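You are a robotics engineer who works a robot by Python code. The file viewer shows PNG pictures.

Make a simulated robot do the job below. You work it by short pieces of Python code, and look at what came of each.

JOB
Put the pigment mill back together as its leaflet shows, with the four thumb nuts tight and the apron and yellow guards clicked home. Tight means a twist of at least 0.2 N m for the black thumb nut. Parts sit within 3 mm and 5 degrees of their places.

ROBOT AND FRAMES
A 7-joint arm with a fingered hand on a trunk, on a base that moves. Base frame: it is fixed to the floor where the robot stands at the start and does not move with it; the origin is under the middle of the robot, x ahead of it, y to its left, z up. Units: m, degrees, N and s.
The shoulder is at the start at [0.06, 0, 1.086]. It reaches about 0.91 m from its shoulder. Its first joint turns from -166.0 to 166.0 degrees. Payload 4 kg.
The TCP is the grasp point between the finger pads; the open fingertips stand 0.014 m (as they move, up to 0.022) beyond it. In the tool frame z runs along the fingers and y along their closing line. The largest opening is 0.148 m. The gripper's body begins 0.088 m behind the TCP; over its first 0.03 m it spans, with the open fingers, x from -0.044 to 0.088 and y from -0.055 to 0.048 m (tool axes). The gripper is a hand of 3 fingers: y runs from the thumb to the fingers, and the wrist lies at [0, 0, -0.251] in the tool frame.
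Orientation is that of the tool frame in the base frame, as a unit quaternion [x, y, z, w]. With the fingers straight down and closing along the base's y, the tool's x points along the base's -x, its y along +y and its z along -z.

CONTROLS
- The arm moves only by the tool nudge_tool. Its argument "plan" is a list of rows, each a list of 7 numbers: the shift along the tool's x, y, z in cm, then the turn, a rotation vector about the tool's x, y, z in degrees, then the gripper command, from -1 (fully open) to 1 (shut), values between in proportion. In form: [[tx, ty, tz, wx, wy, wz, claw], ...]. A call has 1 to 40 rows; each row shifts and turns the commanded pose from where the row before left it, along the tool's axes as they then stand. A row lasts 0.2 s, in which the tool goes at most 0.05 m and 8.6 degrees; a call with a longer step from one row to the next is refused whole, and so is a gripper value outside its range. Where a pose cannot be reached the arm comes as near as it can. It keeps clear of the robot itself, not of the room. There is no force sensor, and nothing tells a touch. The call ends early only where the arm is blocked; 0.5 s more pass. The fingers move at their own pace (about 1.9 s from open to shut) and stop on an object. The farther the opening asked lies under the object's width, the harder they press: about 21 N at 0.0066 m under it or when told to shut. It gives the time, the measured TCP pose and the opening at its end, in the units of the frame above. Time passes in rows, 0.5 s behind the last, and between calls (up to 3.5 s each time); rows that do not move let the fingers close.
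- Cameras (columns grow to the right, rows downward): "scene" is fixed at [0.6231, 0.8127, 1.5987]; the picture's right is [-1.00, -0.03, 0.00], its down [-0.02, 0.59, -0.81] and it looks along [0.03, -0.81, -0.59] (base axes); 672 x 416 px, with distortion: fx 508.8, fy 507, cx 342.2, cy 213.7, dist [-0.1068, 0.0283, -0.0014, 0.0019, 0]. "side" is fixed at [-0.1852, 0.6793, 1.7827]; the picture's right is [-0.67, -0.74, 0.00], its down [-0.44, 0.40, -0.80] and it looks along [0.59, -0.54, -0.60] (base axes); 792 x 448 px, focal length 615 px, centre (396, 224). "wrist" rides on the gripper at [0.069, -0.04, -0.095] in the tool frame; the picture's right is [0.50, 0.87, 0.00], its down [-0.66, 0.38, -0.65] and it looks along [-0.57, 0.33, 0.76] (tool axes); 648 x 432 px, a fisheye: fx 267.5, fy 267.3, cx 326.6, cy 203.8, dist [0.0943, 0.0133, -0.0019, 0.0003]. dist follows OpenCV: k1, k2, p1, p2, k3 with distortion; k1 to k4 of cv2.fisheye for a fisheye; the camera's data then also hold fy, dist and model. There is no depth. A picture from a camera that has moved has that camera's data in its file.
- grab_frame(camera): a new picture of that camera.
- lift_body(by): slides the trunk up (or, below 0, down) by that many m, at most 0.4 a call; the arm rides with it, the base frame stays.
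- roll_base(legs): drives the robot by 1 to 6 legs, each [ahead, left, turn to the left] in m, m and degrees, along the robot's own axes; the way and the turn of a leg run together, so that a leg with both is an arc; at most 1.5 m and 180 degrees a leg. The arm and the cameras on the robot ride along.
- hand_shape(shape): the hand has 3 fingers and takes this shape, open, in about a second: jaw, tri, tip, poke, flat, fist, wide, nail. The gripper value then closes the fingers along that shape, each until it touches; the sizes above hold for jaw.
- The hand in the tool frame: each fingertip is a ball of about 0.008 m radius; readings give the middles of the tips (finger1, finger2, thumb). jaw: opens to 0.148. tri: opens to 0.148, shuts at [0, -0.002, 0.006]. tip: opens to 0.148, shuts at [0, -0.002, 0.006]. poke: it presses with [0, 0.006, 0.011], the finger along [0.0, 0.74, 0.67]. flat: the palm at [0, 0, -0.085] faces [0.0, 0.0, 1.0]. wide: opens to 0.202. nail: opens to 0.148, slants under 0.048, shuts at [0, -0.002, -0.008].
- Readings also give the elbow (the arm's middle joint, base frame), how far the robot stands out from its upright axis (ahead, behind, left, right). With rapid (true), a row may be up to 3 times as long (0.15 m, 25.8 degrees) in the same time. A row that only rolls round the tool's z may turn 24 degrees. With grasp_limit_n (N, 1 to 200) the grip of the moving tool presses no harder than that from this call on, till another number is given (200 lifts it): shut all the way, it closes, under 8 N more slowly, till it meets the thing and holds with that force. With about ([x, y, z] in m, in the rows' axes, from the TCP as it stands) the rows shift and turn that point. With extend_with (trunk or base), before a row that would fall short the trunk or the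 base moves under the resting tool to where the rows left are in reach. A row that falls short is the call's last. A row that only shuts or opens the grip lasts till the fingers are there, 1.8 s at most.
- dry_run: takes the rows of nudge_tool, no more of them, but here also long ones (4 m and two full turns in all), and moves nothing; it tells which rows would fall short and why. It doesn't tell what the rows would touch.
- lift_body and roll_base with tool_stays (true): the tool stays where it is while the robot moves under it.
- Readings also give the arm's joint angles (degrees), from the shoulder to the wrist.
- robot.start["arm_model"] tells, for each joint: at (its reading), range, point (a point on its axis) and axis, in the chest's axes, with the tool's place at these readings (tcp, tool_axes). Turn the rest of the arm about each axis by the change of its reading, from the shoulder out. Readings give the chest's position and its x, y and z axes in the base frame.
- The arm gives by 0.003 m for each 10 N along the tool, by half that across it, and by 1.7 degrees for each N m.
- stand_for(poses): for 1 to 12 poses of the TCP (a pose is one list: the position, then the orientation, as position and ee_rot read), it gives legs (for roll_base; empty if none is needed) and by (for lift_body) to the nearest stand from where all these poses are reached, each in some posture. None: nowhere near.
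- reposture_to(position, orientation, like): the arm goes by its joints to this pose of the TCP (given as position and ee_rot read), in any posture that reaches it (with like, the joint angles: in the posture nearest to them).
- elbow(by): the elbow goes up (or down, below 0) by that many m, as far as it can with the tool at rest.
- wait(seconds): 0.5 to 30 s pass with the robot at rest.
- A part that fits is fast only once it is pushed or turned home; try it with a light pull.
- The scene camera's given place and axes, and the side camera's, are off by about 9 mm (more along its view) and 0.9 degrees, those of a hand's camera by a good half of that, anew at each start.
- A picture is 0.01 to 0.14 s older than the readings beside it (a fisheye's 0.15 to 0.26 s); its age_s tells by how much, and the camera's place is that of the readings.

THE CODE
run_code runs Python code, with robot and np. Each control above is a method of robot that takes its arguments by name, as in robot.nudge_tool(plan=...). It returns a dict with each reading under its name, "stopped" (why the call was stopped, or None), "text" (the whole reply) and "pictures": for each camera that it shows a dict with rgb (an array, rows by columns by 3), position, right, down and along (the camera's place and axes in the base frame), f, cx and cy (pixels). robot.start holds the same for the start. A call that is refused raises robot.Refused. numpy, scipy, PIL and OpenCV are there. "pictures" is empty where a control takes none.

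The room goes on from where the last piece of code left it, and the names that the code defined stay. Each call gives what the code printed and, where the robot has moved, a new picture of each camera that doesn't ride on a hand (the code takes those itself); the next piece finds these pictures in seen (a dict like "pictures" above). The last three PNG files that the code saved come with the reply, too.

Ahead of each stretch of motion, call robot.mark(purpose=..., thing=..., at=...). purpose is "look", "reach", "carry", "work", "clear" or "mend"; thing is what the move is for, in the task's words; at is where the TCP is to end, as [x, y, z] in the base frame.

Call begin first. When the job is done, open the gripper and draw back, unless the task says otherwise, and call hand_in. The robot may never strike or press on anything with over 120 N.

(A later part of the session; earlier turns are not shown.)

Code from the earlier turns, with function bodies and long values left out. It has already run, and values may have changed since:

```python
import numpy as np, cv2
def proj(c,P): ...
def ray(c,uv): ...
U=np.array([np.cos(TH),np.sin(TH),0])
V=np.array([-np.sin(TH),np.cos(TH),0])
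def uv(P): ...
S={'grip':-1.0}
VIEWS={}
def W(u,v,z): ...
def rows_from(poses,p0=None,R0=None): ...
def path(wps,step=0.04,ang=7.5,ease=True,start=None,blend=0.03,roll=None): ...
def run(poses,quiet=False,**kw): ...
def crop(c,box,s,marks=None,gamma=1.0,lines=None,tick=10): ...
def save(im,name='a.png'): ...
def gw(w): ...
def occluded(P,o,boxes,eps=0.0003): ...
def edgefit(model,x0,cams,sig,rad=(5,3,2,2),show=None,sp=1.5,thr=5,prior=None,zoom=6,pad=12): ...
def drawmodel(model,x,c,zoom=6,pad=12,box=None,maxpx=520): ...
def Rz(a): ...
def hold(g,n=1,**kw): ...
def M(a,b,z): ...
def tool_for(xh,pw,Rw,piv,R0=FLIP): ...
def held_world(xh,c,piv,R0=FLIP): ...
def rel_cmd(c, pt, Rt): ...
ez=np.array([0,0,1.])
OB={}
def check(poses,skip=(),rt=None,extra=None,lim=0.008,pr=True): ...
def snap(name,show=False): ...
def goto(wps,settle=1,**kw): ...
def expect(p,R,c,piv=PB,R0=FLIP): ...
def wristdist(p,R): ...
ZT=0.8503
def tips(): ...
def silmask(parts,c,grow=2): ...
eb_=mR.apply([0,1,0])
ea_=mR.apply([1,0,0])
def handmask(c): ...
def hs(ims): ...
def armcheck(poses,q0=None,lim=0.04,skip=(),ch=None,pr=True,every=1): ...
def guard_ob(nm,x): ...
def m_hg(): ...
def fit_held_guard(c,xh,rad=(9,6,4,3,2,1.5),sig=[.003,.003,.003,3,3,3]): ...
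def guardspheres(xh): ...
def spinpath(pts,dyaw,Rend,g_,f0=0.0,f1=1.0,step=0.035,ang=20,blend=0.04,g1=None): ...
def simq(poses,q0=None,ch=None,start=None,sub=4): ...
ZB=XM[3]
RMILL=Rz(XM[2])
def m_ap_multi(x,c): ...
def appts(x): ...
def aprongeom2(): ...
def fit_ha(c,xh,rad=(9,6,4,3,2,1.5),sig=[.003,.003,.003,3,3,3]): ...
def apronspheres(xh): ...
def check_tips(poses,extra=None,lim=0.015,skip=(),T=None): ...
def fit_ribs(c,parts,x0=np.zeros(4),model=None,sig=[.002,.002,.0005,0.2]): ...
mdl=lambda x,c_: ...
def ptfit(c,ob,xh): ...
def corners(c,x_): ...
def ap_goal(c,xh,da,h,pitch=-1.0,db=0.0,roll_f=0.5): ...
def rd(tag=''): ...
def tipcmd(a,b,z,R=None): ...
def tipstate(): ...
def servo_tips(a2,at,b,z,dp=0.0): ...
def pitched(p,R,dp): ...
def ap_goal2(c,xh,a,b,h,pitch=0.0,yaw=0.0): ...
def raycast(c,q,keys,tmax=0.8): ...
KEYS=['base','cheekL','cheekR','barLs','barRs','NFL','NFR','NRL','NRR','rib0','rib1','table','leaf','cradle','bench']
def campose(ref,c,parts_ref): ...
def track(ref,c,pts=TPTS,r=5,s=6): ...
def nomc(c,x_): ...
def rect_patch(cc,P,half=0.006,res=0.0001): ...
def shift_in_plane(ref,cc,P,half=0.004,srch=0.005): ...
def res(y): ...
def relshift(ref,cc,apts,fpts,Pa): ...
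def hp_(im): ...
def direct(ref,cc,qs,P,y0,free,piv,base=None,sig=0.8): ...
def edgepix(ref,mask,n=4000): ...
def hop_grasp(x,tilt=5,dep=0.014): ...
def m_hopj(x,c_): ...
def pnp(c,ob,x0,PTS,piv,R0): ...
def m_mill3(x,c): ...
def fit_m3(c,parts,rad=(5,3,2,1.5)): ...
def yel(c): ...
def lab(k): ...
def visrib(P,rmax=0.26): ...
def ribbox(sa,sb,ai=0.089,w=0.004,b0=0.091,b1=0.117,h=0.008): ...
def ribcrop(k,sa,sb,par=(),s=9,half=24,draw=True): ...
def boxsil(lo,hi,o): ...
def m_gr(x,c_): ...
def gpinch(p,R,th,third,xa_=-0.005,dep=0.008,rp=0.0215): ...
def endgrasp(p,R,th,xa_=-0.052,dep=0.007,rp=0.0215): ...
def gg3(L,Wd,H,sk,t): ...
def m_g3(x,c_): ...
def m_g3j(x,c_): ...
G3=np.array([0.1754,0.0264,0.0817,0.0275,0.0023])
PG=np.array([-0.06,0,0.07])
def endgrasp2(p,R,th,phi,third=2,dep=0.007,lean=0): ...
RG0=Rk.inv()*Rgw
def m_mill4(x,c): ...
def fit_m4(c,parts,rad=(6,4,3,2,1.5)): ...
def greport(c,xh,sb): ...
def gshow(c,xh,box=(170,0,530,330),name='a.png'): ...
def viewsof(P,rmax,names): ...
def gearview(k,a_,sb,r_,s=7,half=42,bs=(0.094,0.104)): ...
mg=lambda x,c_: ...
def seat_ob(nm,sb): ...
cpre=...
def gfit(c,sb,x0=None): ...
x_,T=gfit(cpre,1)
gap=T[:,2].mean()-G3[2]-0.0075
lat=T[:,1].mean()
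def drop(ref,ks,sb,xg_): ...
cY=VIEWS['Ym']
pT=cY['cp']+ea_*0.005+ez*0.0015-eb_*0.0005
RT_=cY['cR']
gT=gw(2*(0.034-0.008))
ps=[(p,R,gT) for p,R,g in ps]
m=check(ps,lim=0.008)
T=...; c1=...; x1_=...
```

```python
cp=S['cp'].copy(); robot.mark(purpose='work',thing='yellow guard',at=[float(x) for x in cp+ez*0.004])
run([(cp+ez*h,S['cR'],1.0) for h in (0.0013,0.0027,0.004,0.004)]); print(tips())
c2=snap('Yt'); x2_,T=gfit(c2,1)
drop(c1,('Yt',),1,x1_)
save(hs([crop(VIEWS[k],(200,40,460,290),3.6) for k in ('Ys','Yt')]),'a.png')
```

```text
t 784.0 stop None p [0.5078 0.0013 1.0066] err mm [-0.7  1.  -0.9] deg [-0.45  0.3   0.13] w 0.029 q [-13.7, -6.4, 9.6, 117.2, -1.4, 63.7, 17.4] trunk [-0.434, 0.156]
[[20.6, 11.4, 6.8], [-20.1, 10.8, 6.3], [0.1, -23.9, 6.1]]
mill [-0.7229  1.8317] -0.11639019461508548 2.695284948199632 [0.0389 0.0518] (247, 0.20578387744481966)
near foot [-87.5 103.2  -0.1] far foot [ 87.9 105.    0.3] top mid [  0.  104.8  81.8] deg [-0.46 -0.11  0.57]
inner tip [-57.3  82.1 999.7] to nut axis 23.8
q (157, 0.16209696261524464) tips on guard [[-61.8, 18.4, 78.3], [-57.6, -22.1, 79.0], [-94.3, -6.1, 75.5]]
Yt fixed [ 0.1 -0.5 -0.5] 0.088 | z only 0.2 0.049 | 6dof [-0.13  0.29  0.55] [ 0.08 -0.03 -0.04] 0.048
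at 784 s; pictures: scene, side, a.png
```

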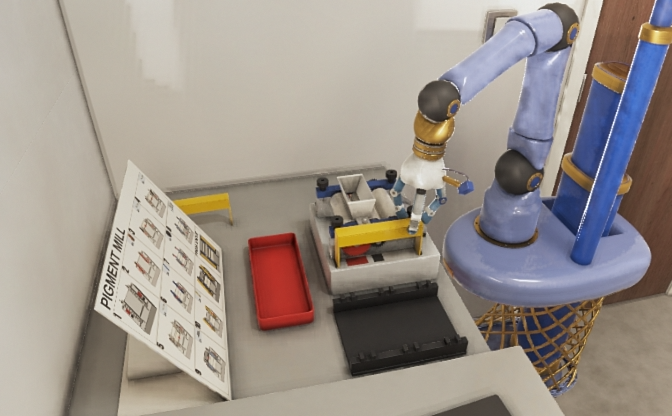

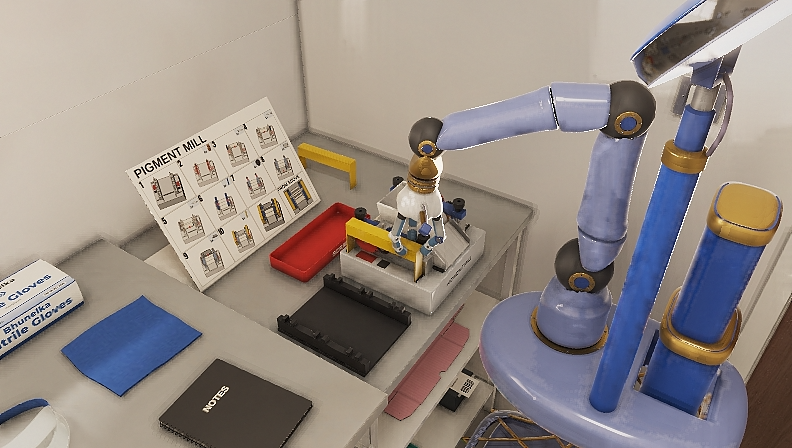

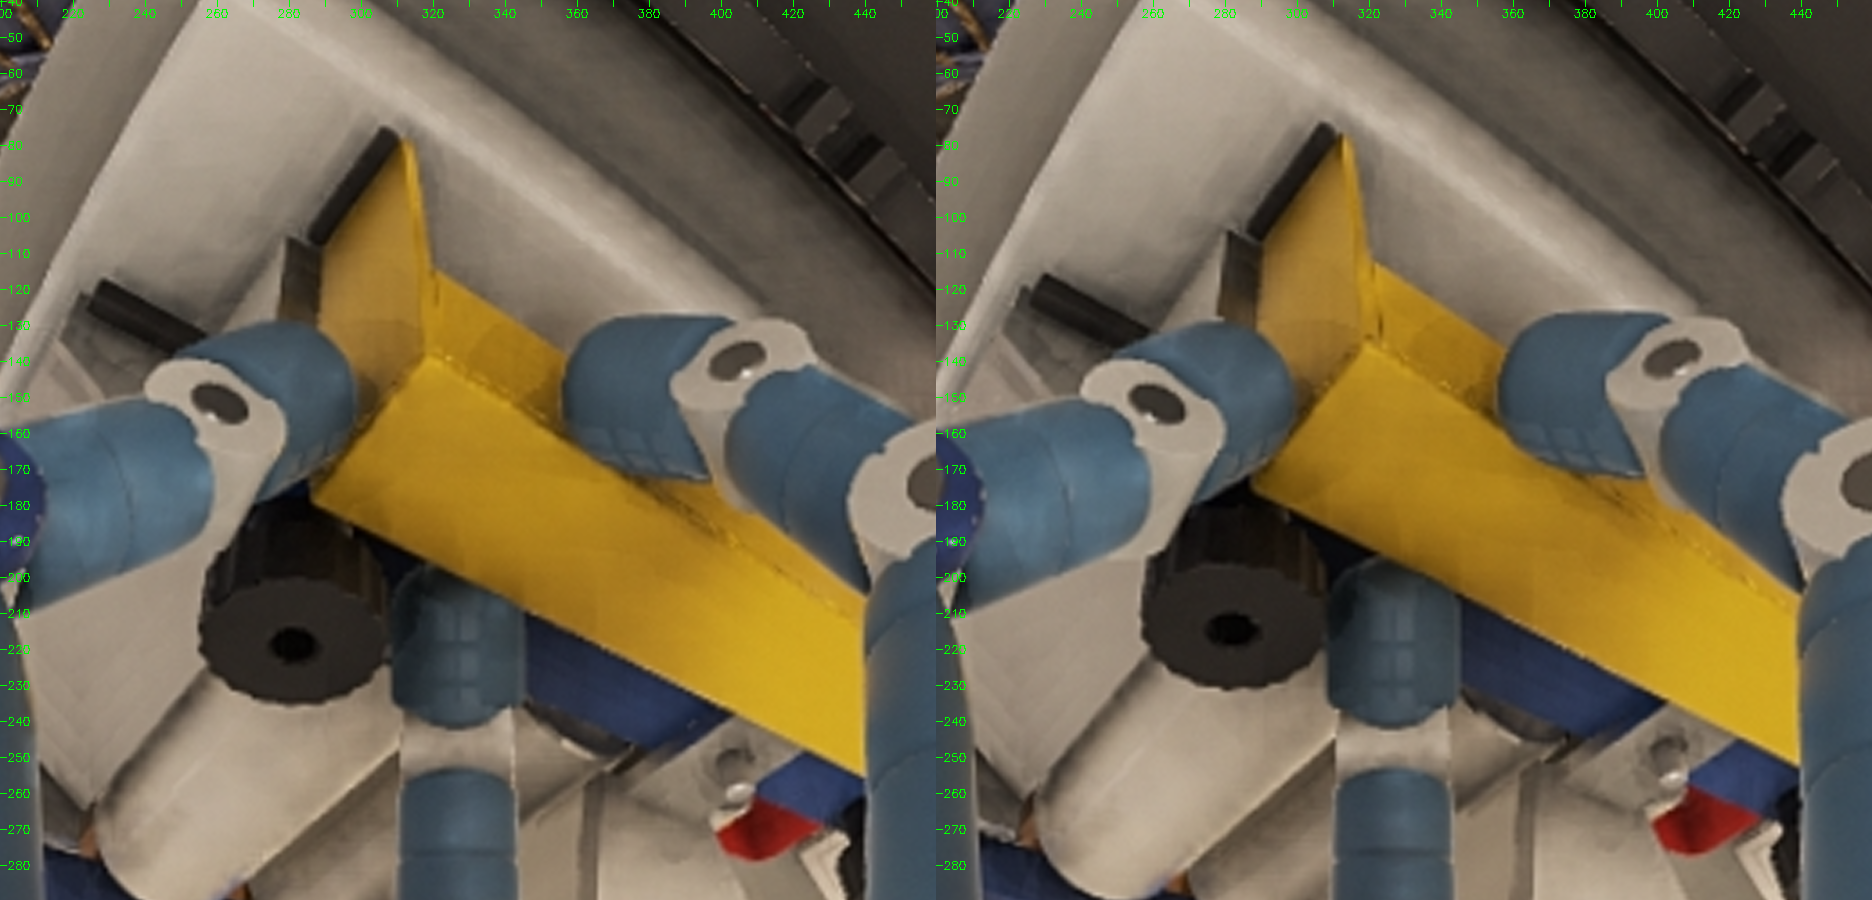

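```python
xg1=np.array([0.9362,-0.4236,1.5,*G3[:4]]); guard_ob('guard1',xg1)
pgw,Rgw=W(xg1[0],xg1[1],ZT+0.002),Rz(xg1[2])
pk,Rk,r,T=endgrasp2(pgw,Rgw,24,-8,third=0,dep=0.009); print(np.round(T*1000,1),wristdist(pk,Rk))
gG=gw(2*(0.036-0.008)); cp,cR=S['cp'].copy(),S['cR']
rel=[(cp,cR,gT),(cp+ez*0.004,cR,gT)]
pre=pk+ez*0.028-U*0.014
S0=(S['cp'],S['cR']); S['cp']=rel[-1][0]
ps=spinpath([cp+ez*0.085,W(0.66,-0.30,1.10),pre+ez*0.05-U*0.05,pre],103,Rk,gT,f0=0.1,f1=0.9,ang=7.5,g1=gG,blend=0.06); S['cp']=S0[0]
rw=np.array(rows_from(rel+ps)); print(len(ps),np.linalg.norm(rw[:,3:6],axis=1).max())
Q,E,e=simq(rel+ps,sub=2); print(e,E[:,1].min(),np.round(Q[-1])); m=check(ps,lim=0.02); armcheck(ps)
if m>0.002 and e<0.001:
    robot.mark(purpose='reach',thing='yellow guard',at=[float(x) for x in pk])
    run(rel+ps+[ps[-1]]*2,grasp_limit_n=200); c=snap('Za'); print(tips())
    RG0=Rk.inv()*Rgw; xh=expect(pgw,Rgw,c,PG,RG0); xh=fit_held_guard(c,xh,rad=(8,6,4,3,2,1.5),sig=[.003,.003,.003,1,1,1])
    save([crop(c,(0,0,648,432),1.4,tick=50),drawmodel(m_hg(),xh,c,4,maxpx=1000)],'a.png')
```

```text
[[-93.    4.8  57.7]
 [-59.3  19.7  72.7]
 [-64.4 -19.7  70.4]] 0.624295332109277
20 7.596912955926015
1.1491373863013131e-06 -0.3510009705801471 [  20.   46.    9.   55.    1.   56. -129.]
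clearance mm {'NFL': (11.8, 0), 'gL': (14.1, 0), 'gL_a': (14.8, 0), 'guard1': (19.2, 19)}
arm clearance {} ik err mm 0.0 q end [  21.   46.    9.   55.   -0.   56. -129.]
t 790.0 stop None p [ 0.9306 -0.1787  0.9494] err mm [ 0.3  1.7 -3.3] deg [-0.24  0.25  0.03] w 0.0547 q [18.2, 46.1, 5.1, 54.9, 3.3, 56.3, -129.9] trunk [-0.434, 0.156]
[[30.2, 18.0, 6.2], [-30.8, 17.7, 5.6], [0.0, -36.7, 6.0]]
held [-13.2677  -8.7986  39.1157] [ 0.4913 -0.405  -0.0951] (237, 0.16079911201354397) sd [0.139  0.1036 0.2945] world [ 0.9384 -0.4235  0.8517] x [0.9997 0.0245 0.0043] y [-0.0245  0.9997 -0.0081]
tips on guard [[-119.3, 8.5, 80.2], [-67.5, 30.9, 103.4], [-74.9, -31.0, 99.5]]
at 790 s; pictures: scene, side, a.png
```

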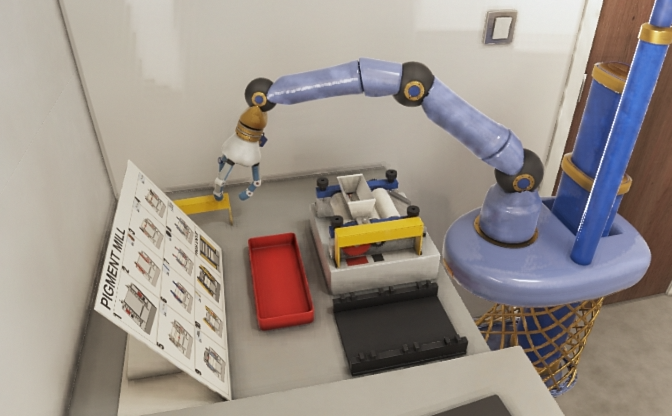

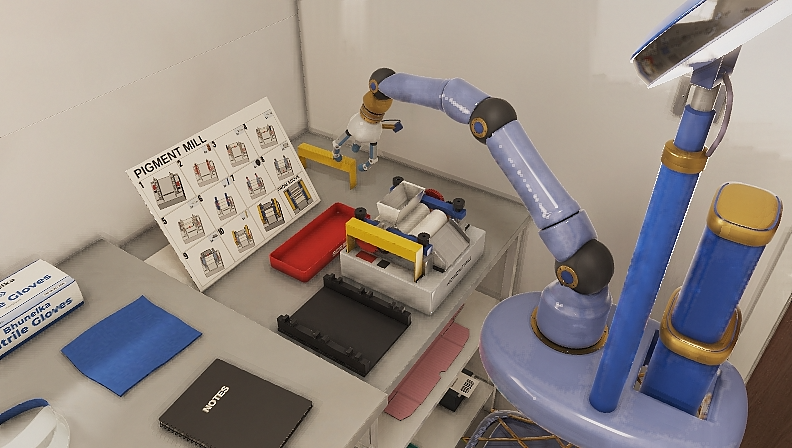

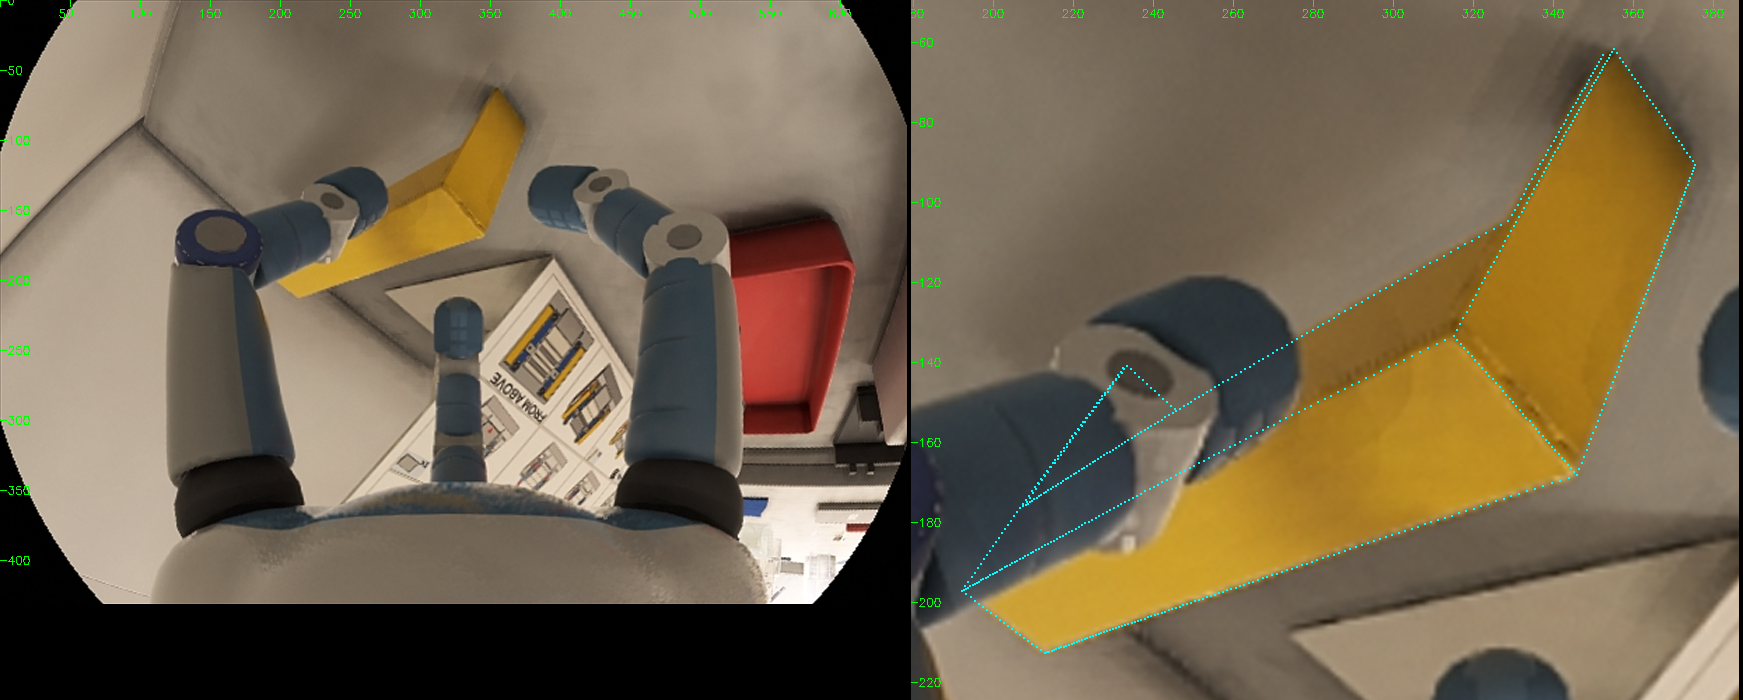

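```python
pw,Rw=held_world(xh,c,PG,RG0); az=np.degrees(np.arctan2(*uv(Rw.apply([1,0,0]))[1::-1])); pgw,Rgw=pw.copy(),Rz(az)
pk,Rk,r,T=endgrasp2(pgw,Rgw,24,-8,third=0,dep=0.0085); pt,Rt=rel_cmd(c,pk,Rk); RG0=Rk.inv()*Rgw
ps=path([(pt+ez*0.01-U*0.004,Rt,gG),(pt,Rt,gG)],step=0.011,blend=0.01)
run(ps+[(pt,Rt,1.0)]*2,grasp_limit_n=10); print(tips())
c=snap('Zb'); xh=expect(pgw,Rgw,c,PG,RG0); xh=fit_held_guard(c,xh,rad=(8,6,4,3,2,1.5),sig=[.003,.003,.003,2,2,2])
save([crop(c,(0,0,648,432),1.4,tick=50),drawmodel(m_hg(),xh,c,4,maxpx=1000)],'a.png')
```

```text
t 792.9 stop None p [ 0.9463 -0.1768  0.9254] err mm [ 0.4  1.2 -1. ] deg [-0.44  0.53 -0.08] w 0.0286 q [17.8, 50.7, 5.2, 51.0, 3.0, 55.6, -129.8] trunk [-0.434, 0.156]
[[17.1, 10.3, 5.8], [-17.3, 11.2, 5.9], [-0.1, -23.4, 5.1]]
held [-12.473   -7.8702   8.8636] [0.0086 0.0279 1.7076] (191, 0.15966152032073253) sd [0.244  0.2429 0.4765] world [ 0.9403 -0.4259  0.8532] x [ 1.     -0.0033 -0.0056] y [0.0033 1.     0.0092]
tips on guard [[-92.7, 4.7, 58.8], [-64.2, 19.4, 71.4], [-66.2, -19.2, 71.4]]
at 793 s; pictures: scene, side, a.png
```

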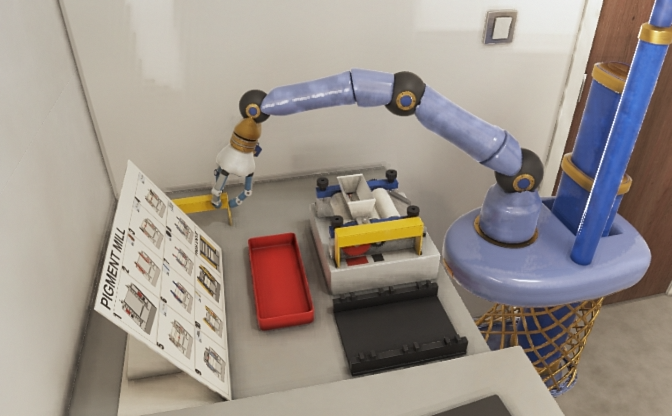

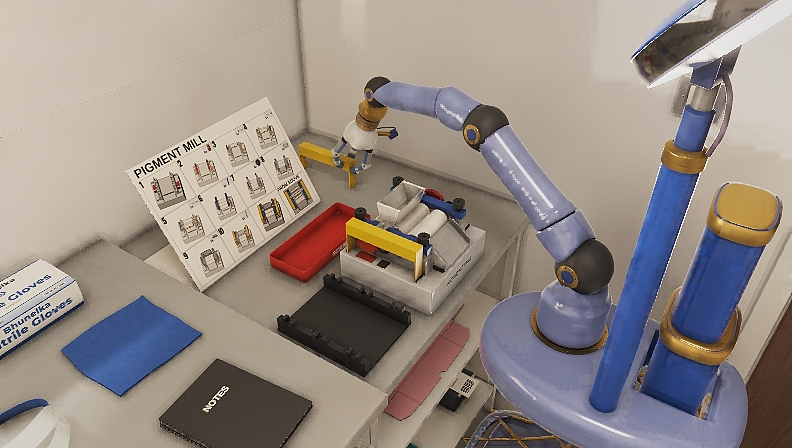

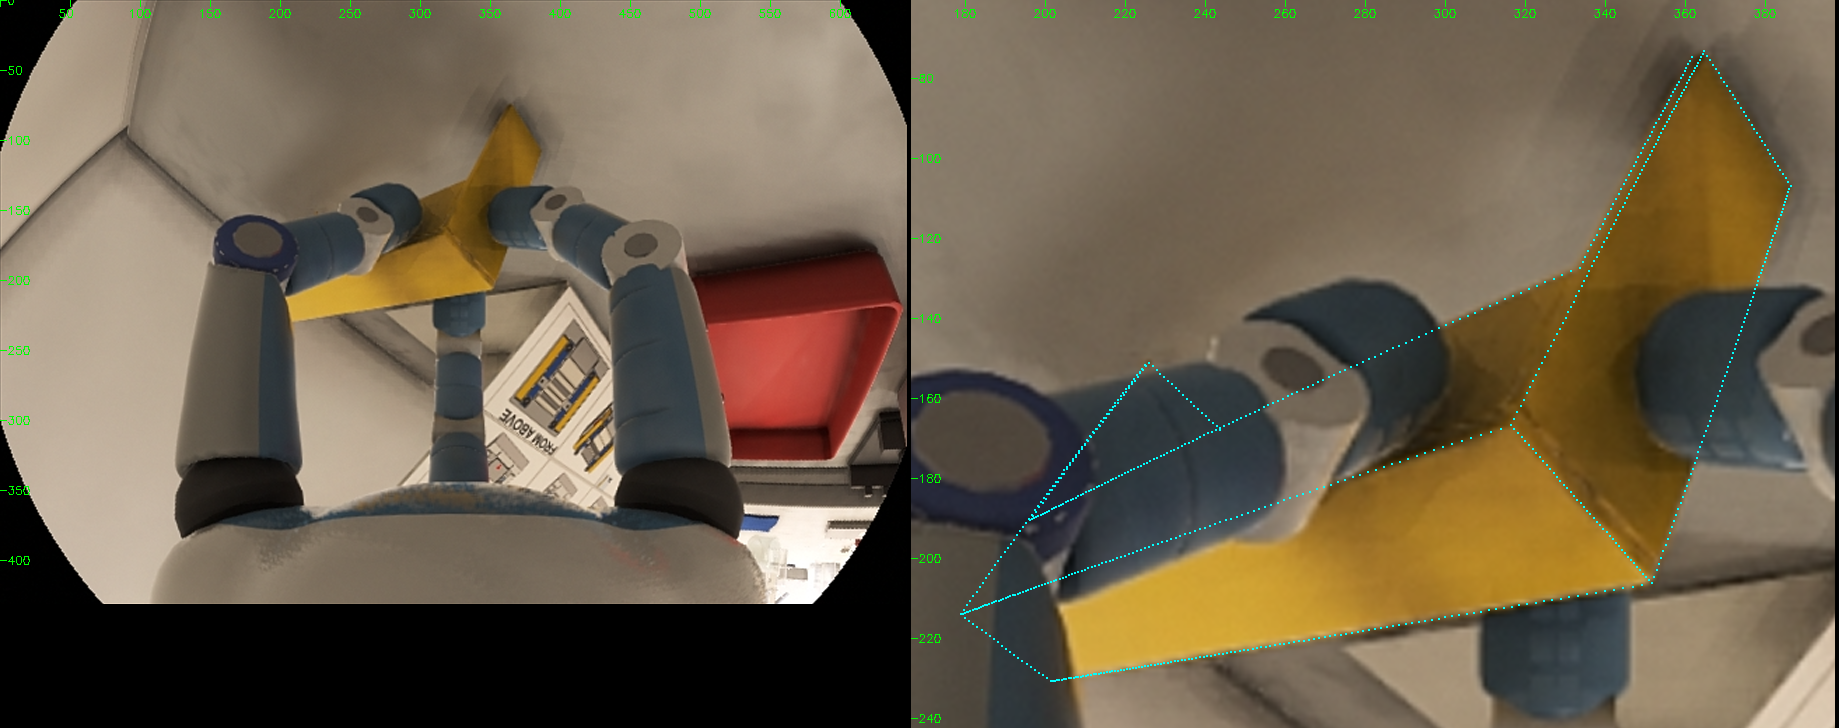

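```python
[OB.pop(k,None) for k in ('guard1','guard1_a','guard1_b')]
cp=S['cp'].copy(); dst=cp-U*0.145-V*0.025
ps=path([(cp+ez*0.012-U*0.012,S['cR'],1.0),(dst+ez*0.012+U*0.012,S['cR'],1.0),(dst-ez*0.0005,S['cR'],1.0)],step=0.028,blend=0.02)
check_tips(ps,guardspheres(xh),lim=0.03)
robot.mark(purpose='carry',thing='yellow guard',at=[float(x) for x in dst])
run(ps+[ps[-1]])
c=snap('Zc'); print(tips()); xh=fit_held_guard(c,xh)
save([crop(c,(0,0,648,432),1.4,tick=50),drawmodel(m_hg(),xh,c,4,maxpx=1000)],'a.png')
```

```text
clearance mm {'table': (3.8, 6)}
t 794.8 stop None p [ 0.8125 -0.2397  0.9254] err mm [-0.5  1.3 -0.5] deg [-0.03  0.17  0.29] w 0.0285 q [31.3, 26.3, 10.5, 94.2, 8.5, 38.2, -142.0] trunk [-0.434, 0.156]
[[17.0, 9.3, 6.5], [-17.5, 10.7, 6.5], [-0.1, -23.4, 5.1]]
held [-12.7989  -8.1437   9.1406] [ 0.4392 -0.5465  1.8512] (192, 0.15910658379424802) sd [0.2532 0.2506 0.4924] world [ 0.7967 -0.4508  0.8546] x [ 0.9999 -0.0004  0.0134] y [0.0002 0.9999 0.0134]
tips on guard [[-92.6, 3.9, 58.9], [-64.1, 19.1, 71.2], [-66.6, -19.1, 71.5]]
at 795 s; pictures: scene, side, a.png
```

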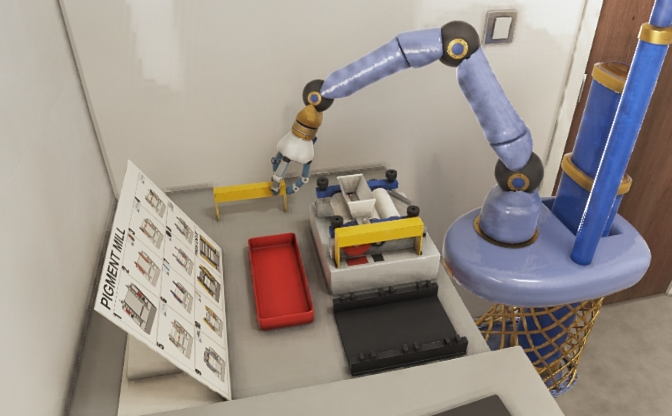

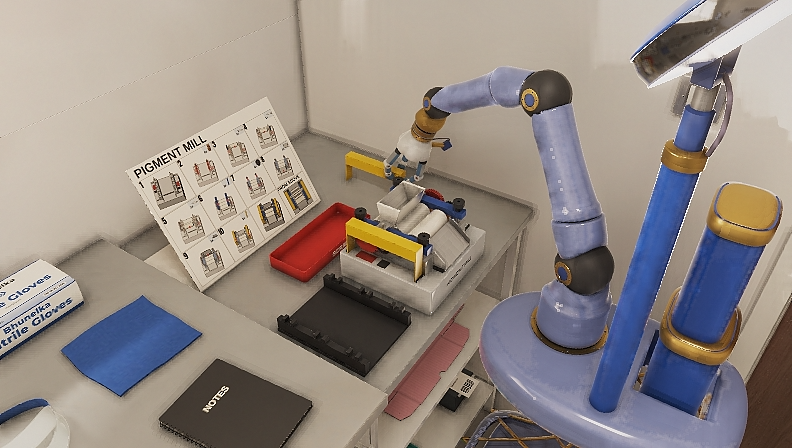

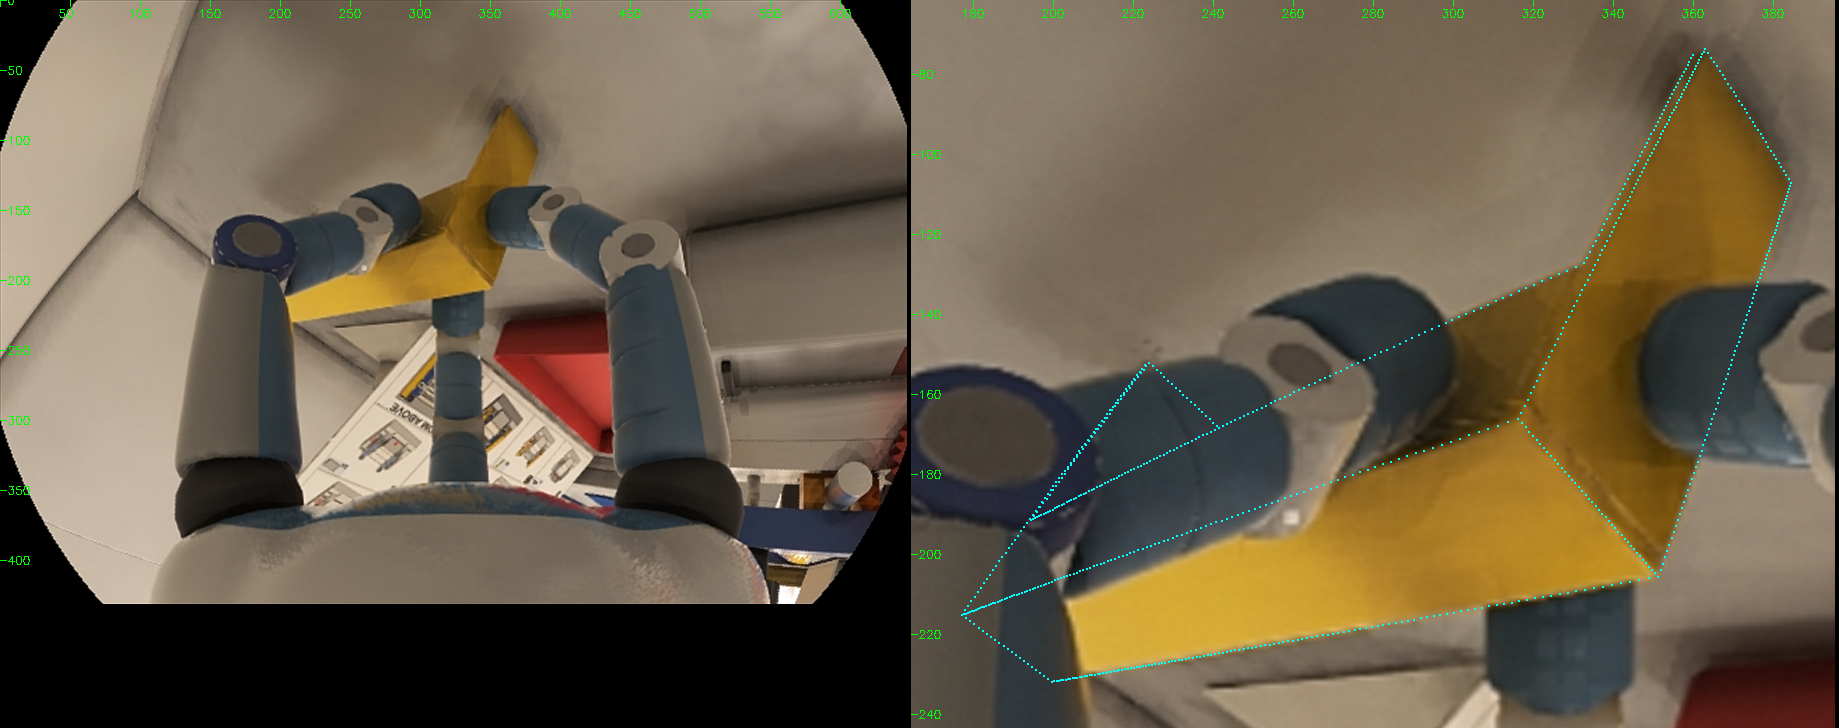

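```python
pw,Rw=held_world(xh,c,PG,RG0); az=np.degrees(np.arctan2(*uv(Rw.apply([1,0,0]))[1::-1]))
pgw=np.array([pw[0],pw[1],ZT+0.0023]); Rgw=Rz(az)
p1,R1_=rel_cmd(c,*tool_for(xh,pgw,Rgw,PG,RG0))
pk,Rk,r,T=endgrasp2(pgw,Rgw,3,-12,third=0,dep=0.007); print(np.round(T*1000,1)); p2,R2_=rel_cmd(c,pk,Rk)
gS=gw(2*(0.032-0.008))
ps=[((S['cp']+p1)/2,R1_,1.0),(p1,R1_,1.0),(p1,R1_,1.0),(p1,R1_,gS),(p1,R1_,gS)]
ps2=path([(p2,R2_,gS)],start=ps[-1],ang=6)
guard_ob('guard1',[*uv(pgw)[:2],az]); m=check(ps2,lim=0.02); Q,E,e=simq(ps+ps2,sub=2); print(e,np.round(Q[-1]),E[:,1].min())
if m>0.001:
    run(ps,quiet=True); robot.mark(purpose='reach',thing='yellow guard',at=[float(x) for x in p2]); run(ps2+[ps2[-1]]*2)
    c=snap('Zd'); print(tips())
    RG0=Rk.inv()*Rgw; xh=expect(pgw,Rgw,c,PG,RG0); xh=fit_held_guard(c,xh,rad=(6,4,3,2,1.5),sig=[.003,.003,.003,1,1,1])
    save([crop(c,(0,0,648,432),1.4,tick=50),drawmodel(m_hg(),xh,c,4,maxpx=1000)],'a.png')
```

```text
[[-93.    7.3  72.7]
 [-54.7  19.7  74.7]
 [-63.1 -19.7  74.3]]
clearance mm {'guard1': (2.6, 4), 'guard1_a': (5.0, 4)}
1.782126436854166e-06 [  21.   40.    3.   65.   -1.   71. -126.] -0.35061731166636173
t 798.2 stop None p [ 0.8197 -0.2381  0.9314] err mm [-0.5 -0.3 -0.9] deg [-0.07  0.2   0.28] w 0.0477 q [19.7, 40.1, 1.2, 65.3, 0.1, 71.6, -126.7] trunk [-0.434, 0.156]
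[[27.7, 16.5, 6.0], [-27.6, 16.3, 6.2], [-0.4, -32.1, 6.1]]
held [-9.2236 -5.0652 10.4336] [ 0.3126  0.1382 -0.1685] (263, 0.1883263269219424) sd [0.1263 0.102  0.2769] world [ 0.7967 -0.4515  0.8524] x [1.     0.0033 0.    ] y [-0.0033  1.     -0.0089]
tips on guard [[-101.9, 9.2, 72.3], [-49.3, 25.9, 75.0], [-60.3, -28.5, 74.2]]
at 798 s; pictures: scene, side, a.png
```

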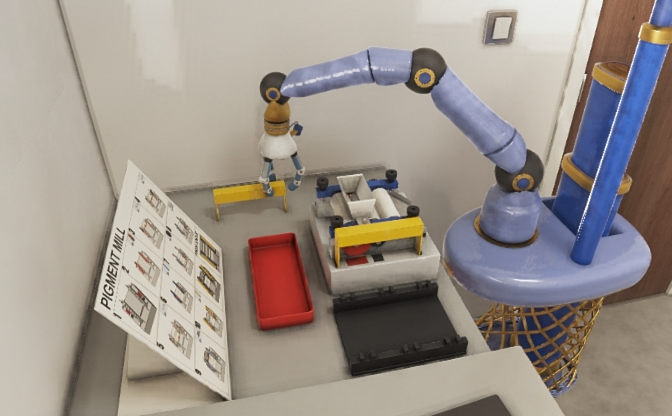

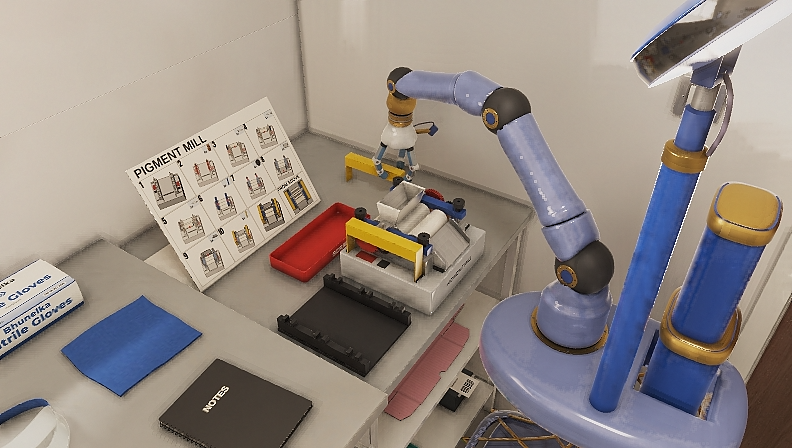

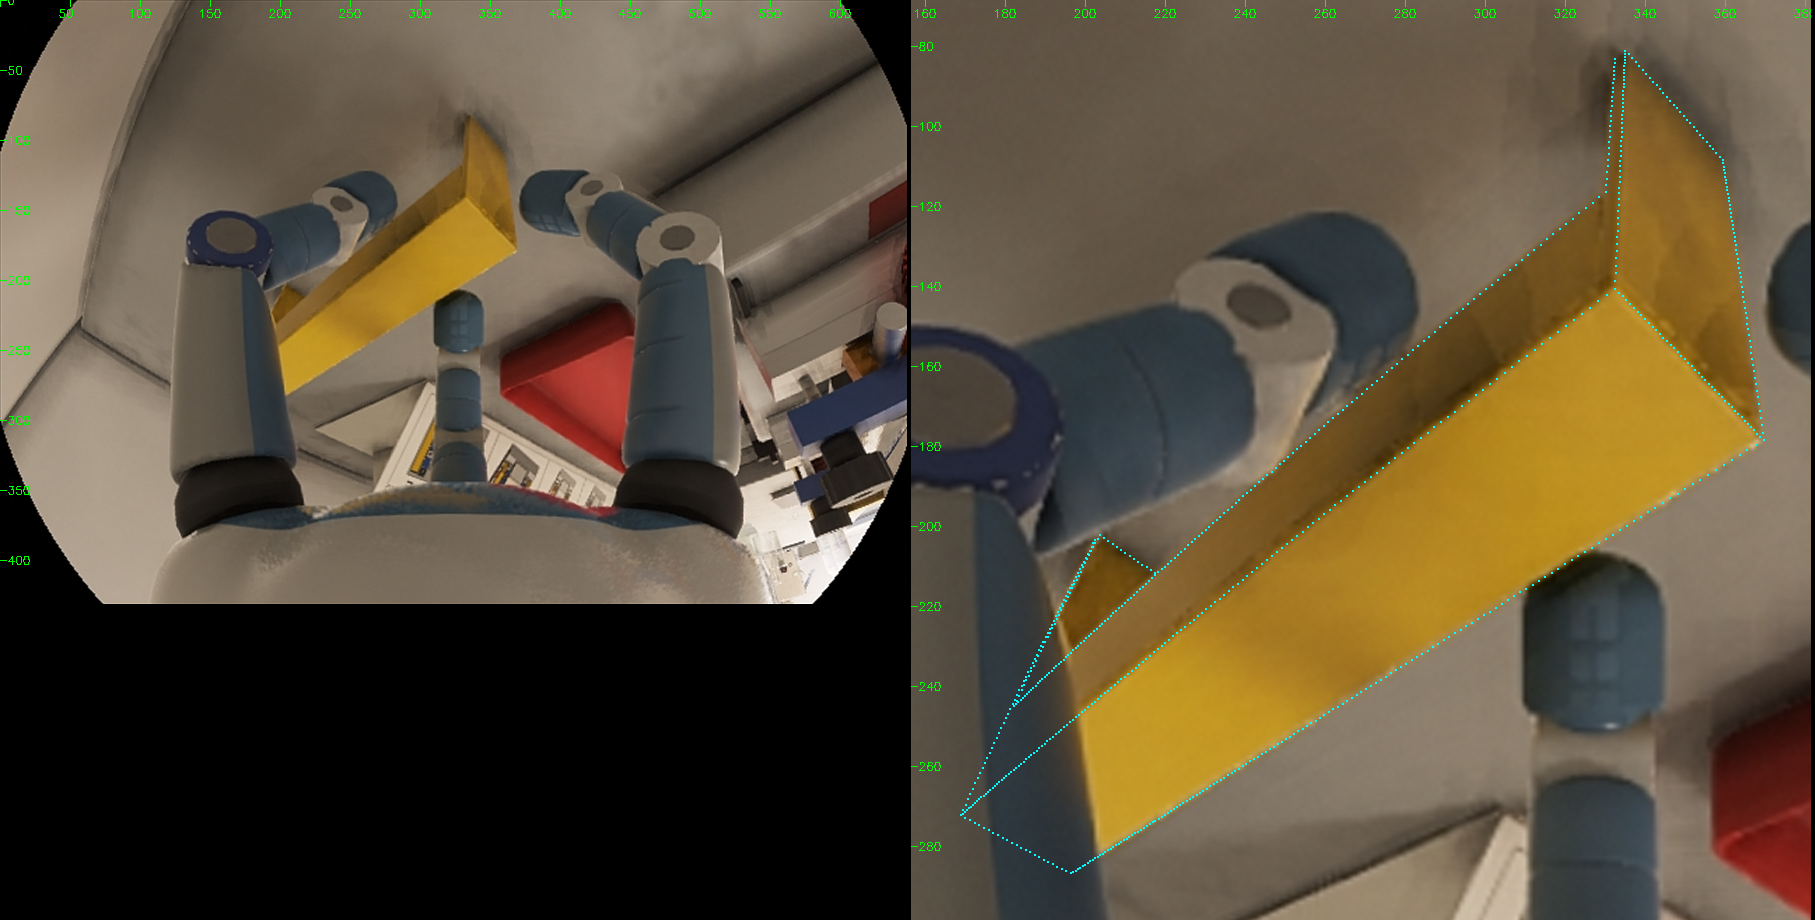

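```python
cp=S['cp']-ez*0.0004
run([(cp,S['cR'],1.0)]*5,grasp_limit_n=9)
c=snap('Ze'); print(tips())
xh=fit_held_guard(c,xh)
save([crop(c,(0,0,648,432),1.4,tick=50),drawmodel(m_hg(),xh,c,4,maxpx=1000)],'a.png')
[OB.pop(k,None) for k in ('guard1','guard1_a','guard1_b')]
pS,RS=tool_for(xh,M(0,-0.1045,ZB),RMILL,PG,RG0); cp=S['cp'].copy()
ps=path([(cp+ez*0.04-U*0.005,S['cR'],1.0),(W(0.62,-0.44,1.065),S['cR'],1.0),(pS+ez*0.065-eb_*0.04,RS,1.0),(pS+ez*0.038-eb_*0.006,RS,1.0)],step=0.03,blend=0.05)
m=check_tips(ps[1:],guardspheres(xh),lim=0.025); Q,E,e=simq(ps,sub=2); print(len(ps),e,np.round(Q[-1]),E[:,1].min()); armcheck(ps);
```

```text
t 800.2 stop None p [ 0.8196 -0.2362  0.9315] err mm [-0.6  1.6 -0.4] deg [0.08 0.12 0.29] w 0.0302 q [19.7, 40.1, 1.2, 65.4, 0.1, 71.5, -126.6] trunk [-0.434, 0.156]
[[19.4, 11.1, 5.0], [-18.0, 10.9, 5.6], [-0.1, -22.8, 5.8]]
held [-9.7007 -5.8227 10.4166] [-0.5206  0.1985  0.5172] (158, 0.21963677990783845) sd [0.2242 0.1838 0.5133] world [ 0.7973 -0.4502  0.8522] x [ 1.     -0.0087 -0.0047] y [0.0087 0.9999 0.0066]
tips on guard [[-93.2, 6.8, 73.4], [-57.7, 18.5, 74.8], [-64.0, -19.1, 74.5]]
clearance mm {'cheekR': (8.1, 11), 'studFR': (19.4, 11), 'studNR': (19.4, 11), 'seatR1_g-1': (15.8, 11), 'seatR2_g-1': (23.5, 11), 'barRs': (11.1, 11), 'pinR': (23.6, 11), 'NRR': (9.6, 11), 'NFR': (9.6, 11), 'hopSear': (22.9, 11)}
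13 8.880316066675453e-07 [  20.   -9.    4.  114.    1.   71. -124.] -0.34525312209983183
arm clearance {} ik err mm 0.0 q end [  20.   -9.    4.  114.    1.   71. -124.]
at 800 s; pictures: scene, side, a.png
```

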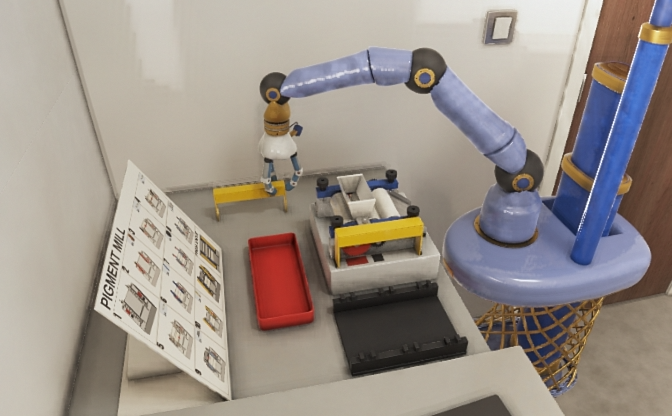

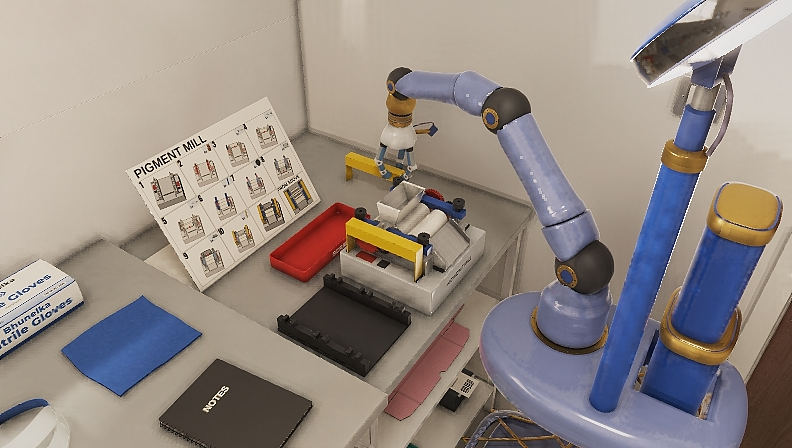

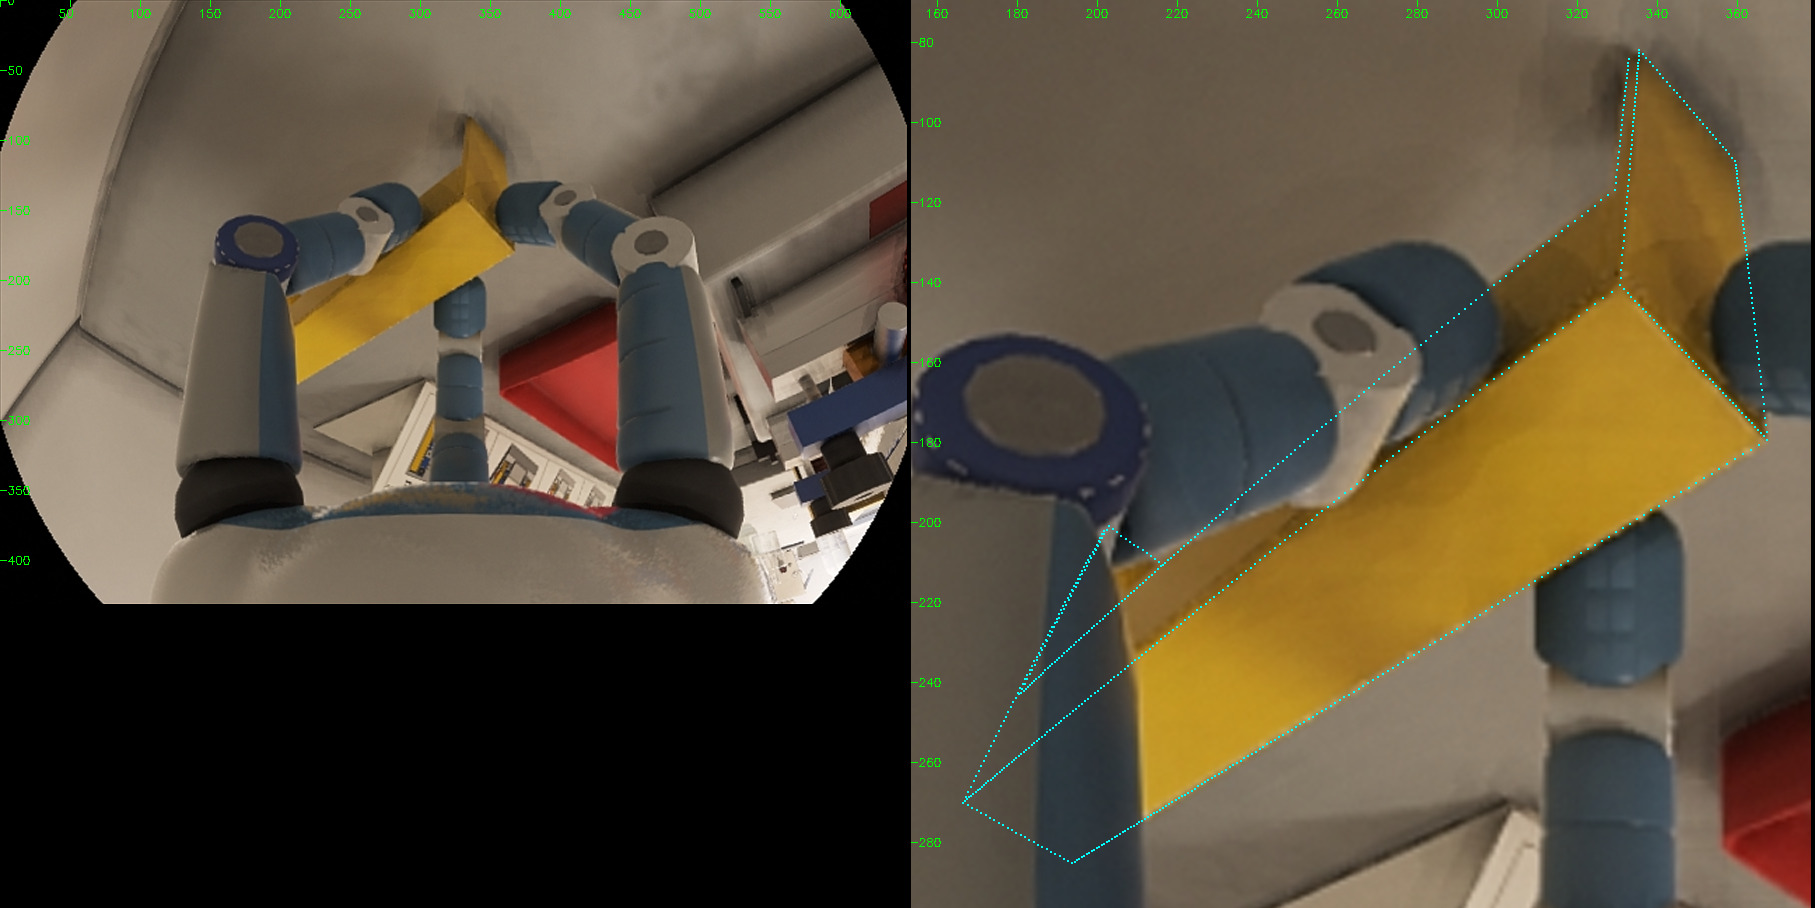

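```python
robot.mark(purpose='carry',thing='yellow guard',at=[float(x) for x in pS])
run(ps+[ps[-1]]*2)
c=snap('Zf'); print(tips()); xh=fit_held_guard(c,xh)
def greport(c,xh,sb):
    p,R=held_world(xh,c,PG,RG0); mp,mR=c['mill']; L,Wd,H=G3[:3]
    f=lambda v:np.round((mR.inv().apply(p+R.apply(v)-mp)-[0,0,ZB])*1000,1)
    print('near foot',f([-L/2,0,0]),'far foot',f([L/2,0,0]),'top mid',f([0,0,H]),'deg',np.round((mR.inv()*R).as_rotvec(degrees=True),2))
    T=c['P']+c['Rt'].apply(np.array(c['tips'])); Tm=mR.inv().apply(T-mp); i=1
    print('inner tip',np.round(Tm[i]*1000,1),'to nut axis',round(np.hypot(Tm[i,0]+0.08,Tm[i,1]-sb*0.075)*1000,1))
fit_m4(c,m_hg()(xh,c)); greport(c,xh,-1); gshow(c,xh,box=(130,0,490,330))
```

```text
t 803.5 stop None p [ 0.5624 -0.2001  1.0397] err mm [0.3 1.9 1.4] deg [-0.32  0.52  0.12] w 0.0306 q [20.2, -8.5, 4.9, 113.3, 0.8, 72.3, -123.3] trunk [-0.434, 0.156]
[[19.3, 10.1, 4.5], [-18.2, 10.0, 5.7], [-0.1, -22.8, 5.8]]
held [-9.3964 -7.1     9.4425] [-1.2298  3.316   2.0356] (163, 0.14512580989434917) sd [0.2084 0.1864 0.4579] world [ 0.5543 -0.3513  0.9576] x [ 0.9972 -0.0371 -0.0652] y [ 0.0367  0.9993 -0.0083]
tips on guard [[-93.2, 6.3, 71.2], [-58.0, 19.1, 74.0], [-63.7, -17.9, 73.3]]
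mill [-1.9063  0.572 ] 0.0034650855495663713 2.7143341682915323 [-0.1121  0.0969] (289, 0.27165242128635475)
near foot [ -89.9 -111.2   39.7] far foot [  85.1 -115.7   28.5] top mid [   2.8 -113.1  115.6] deg [-0.31  3.65 -1.49]
inner tip [ -55.1  -92.5 1032. ] to nut axis 30.4
at 803 s; pictures: scene, side, a.png
```

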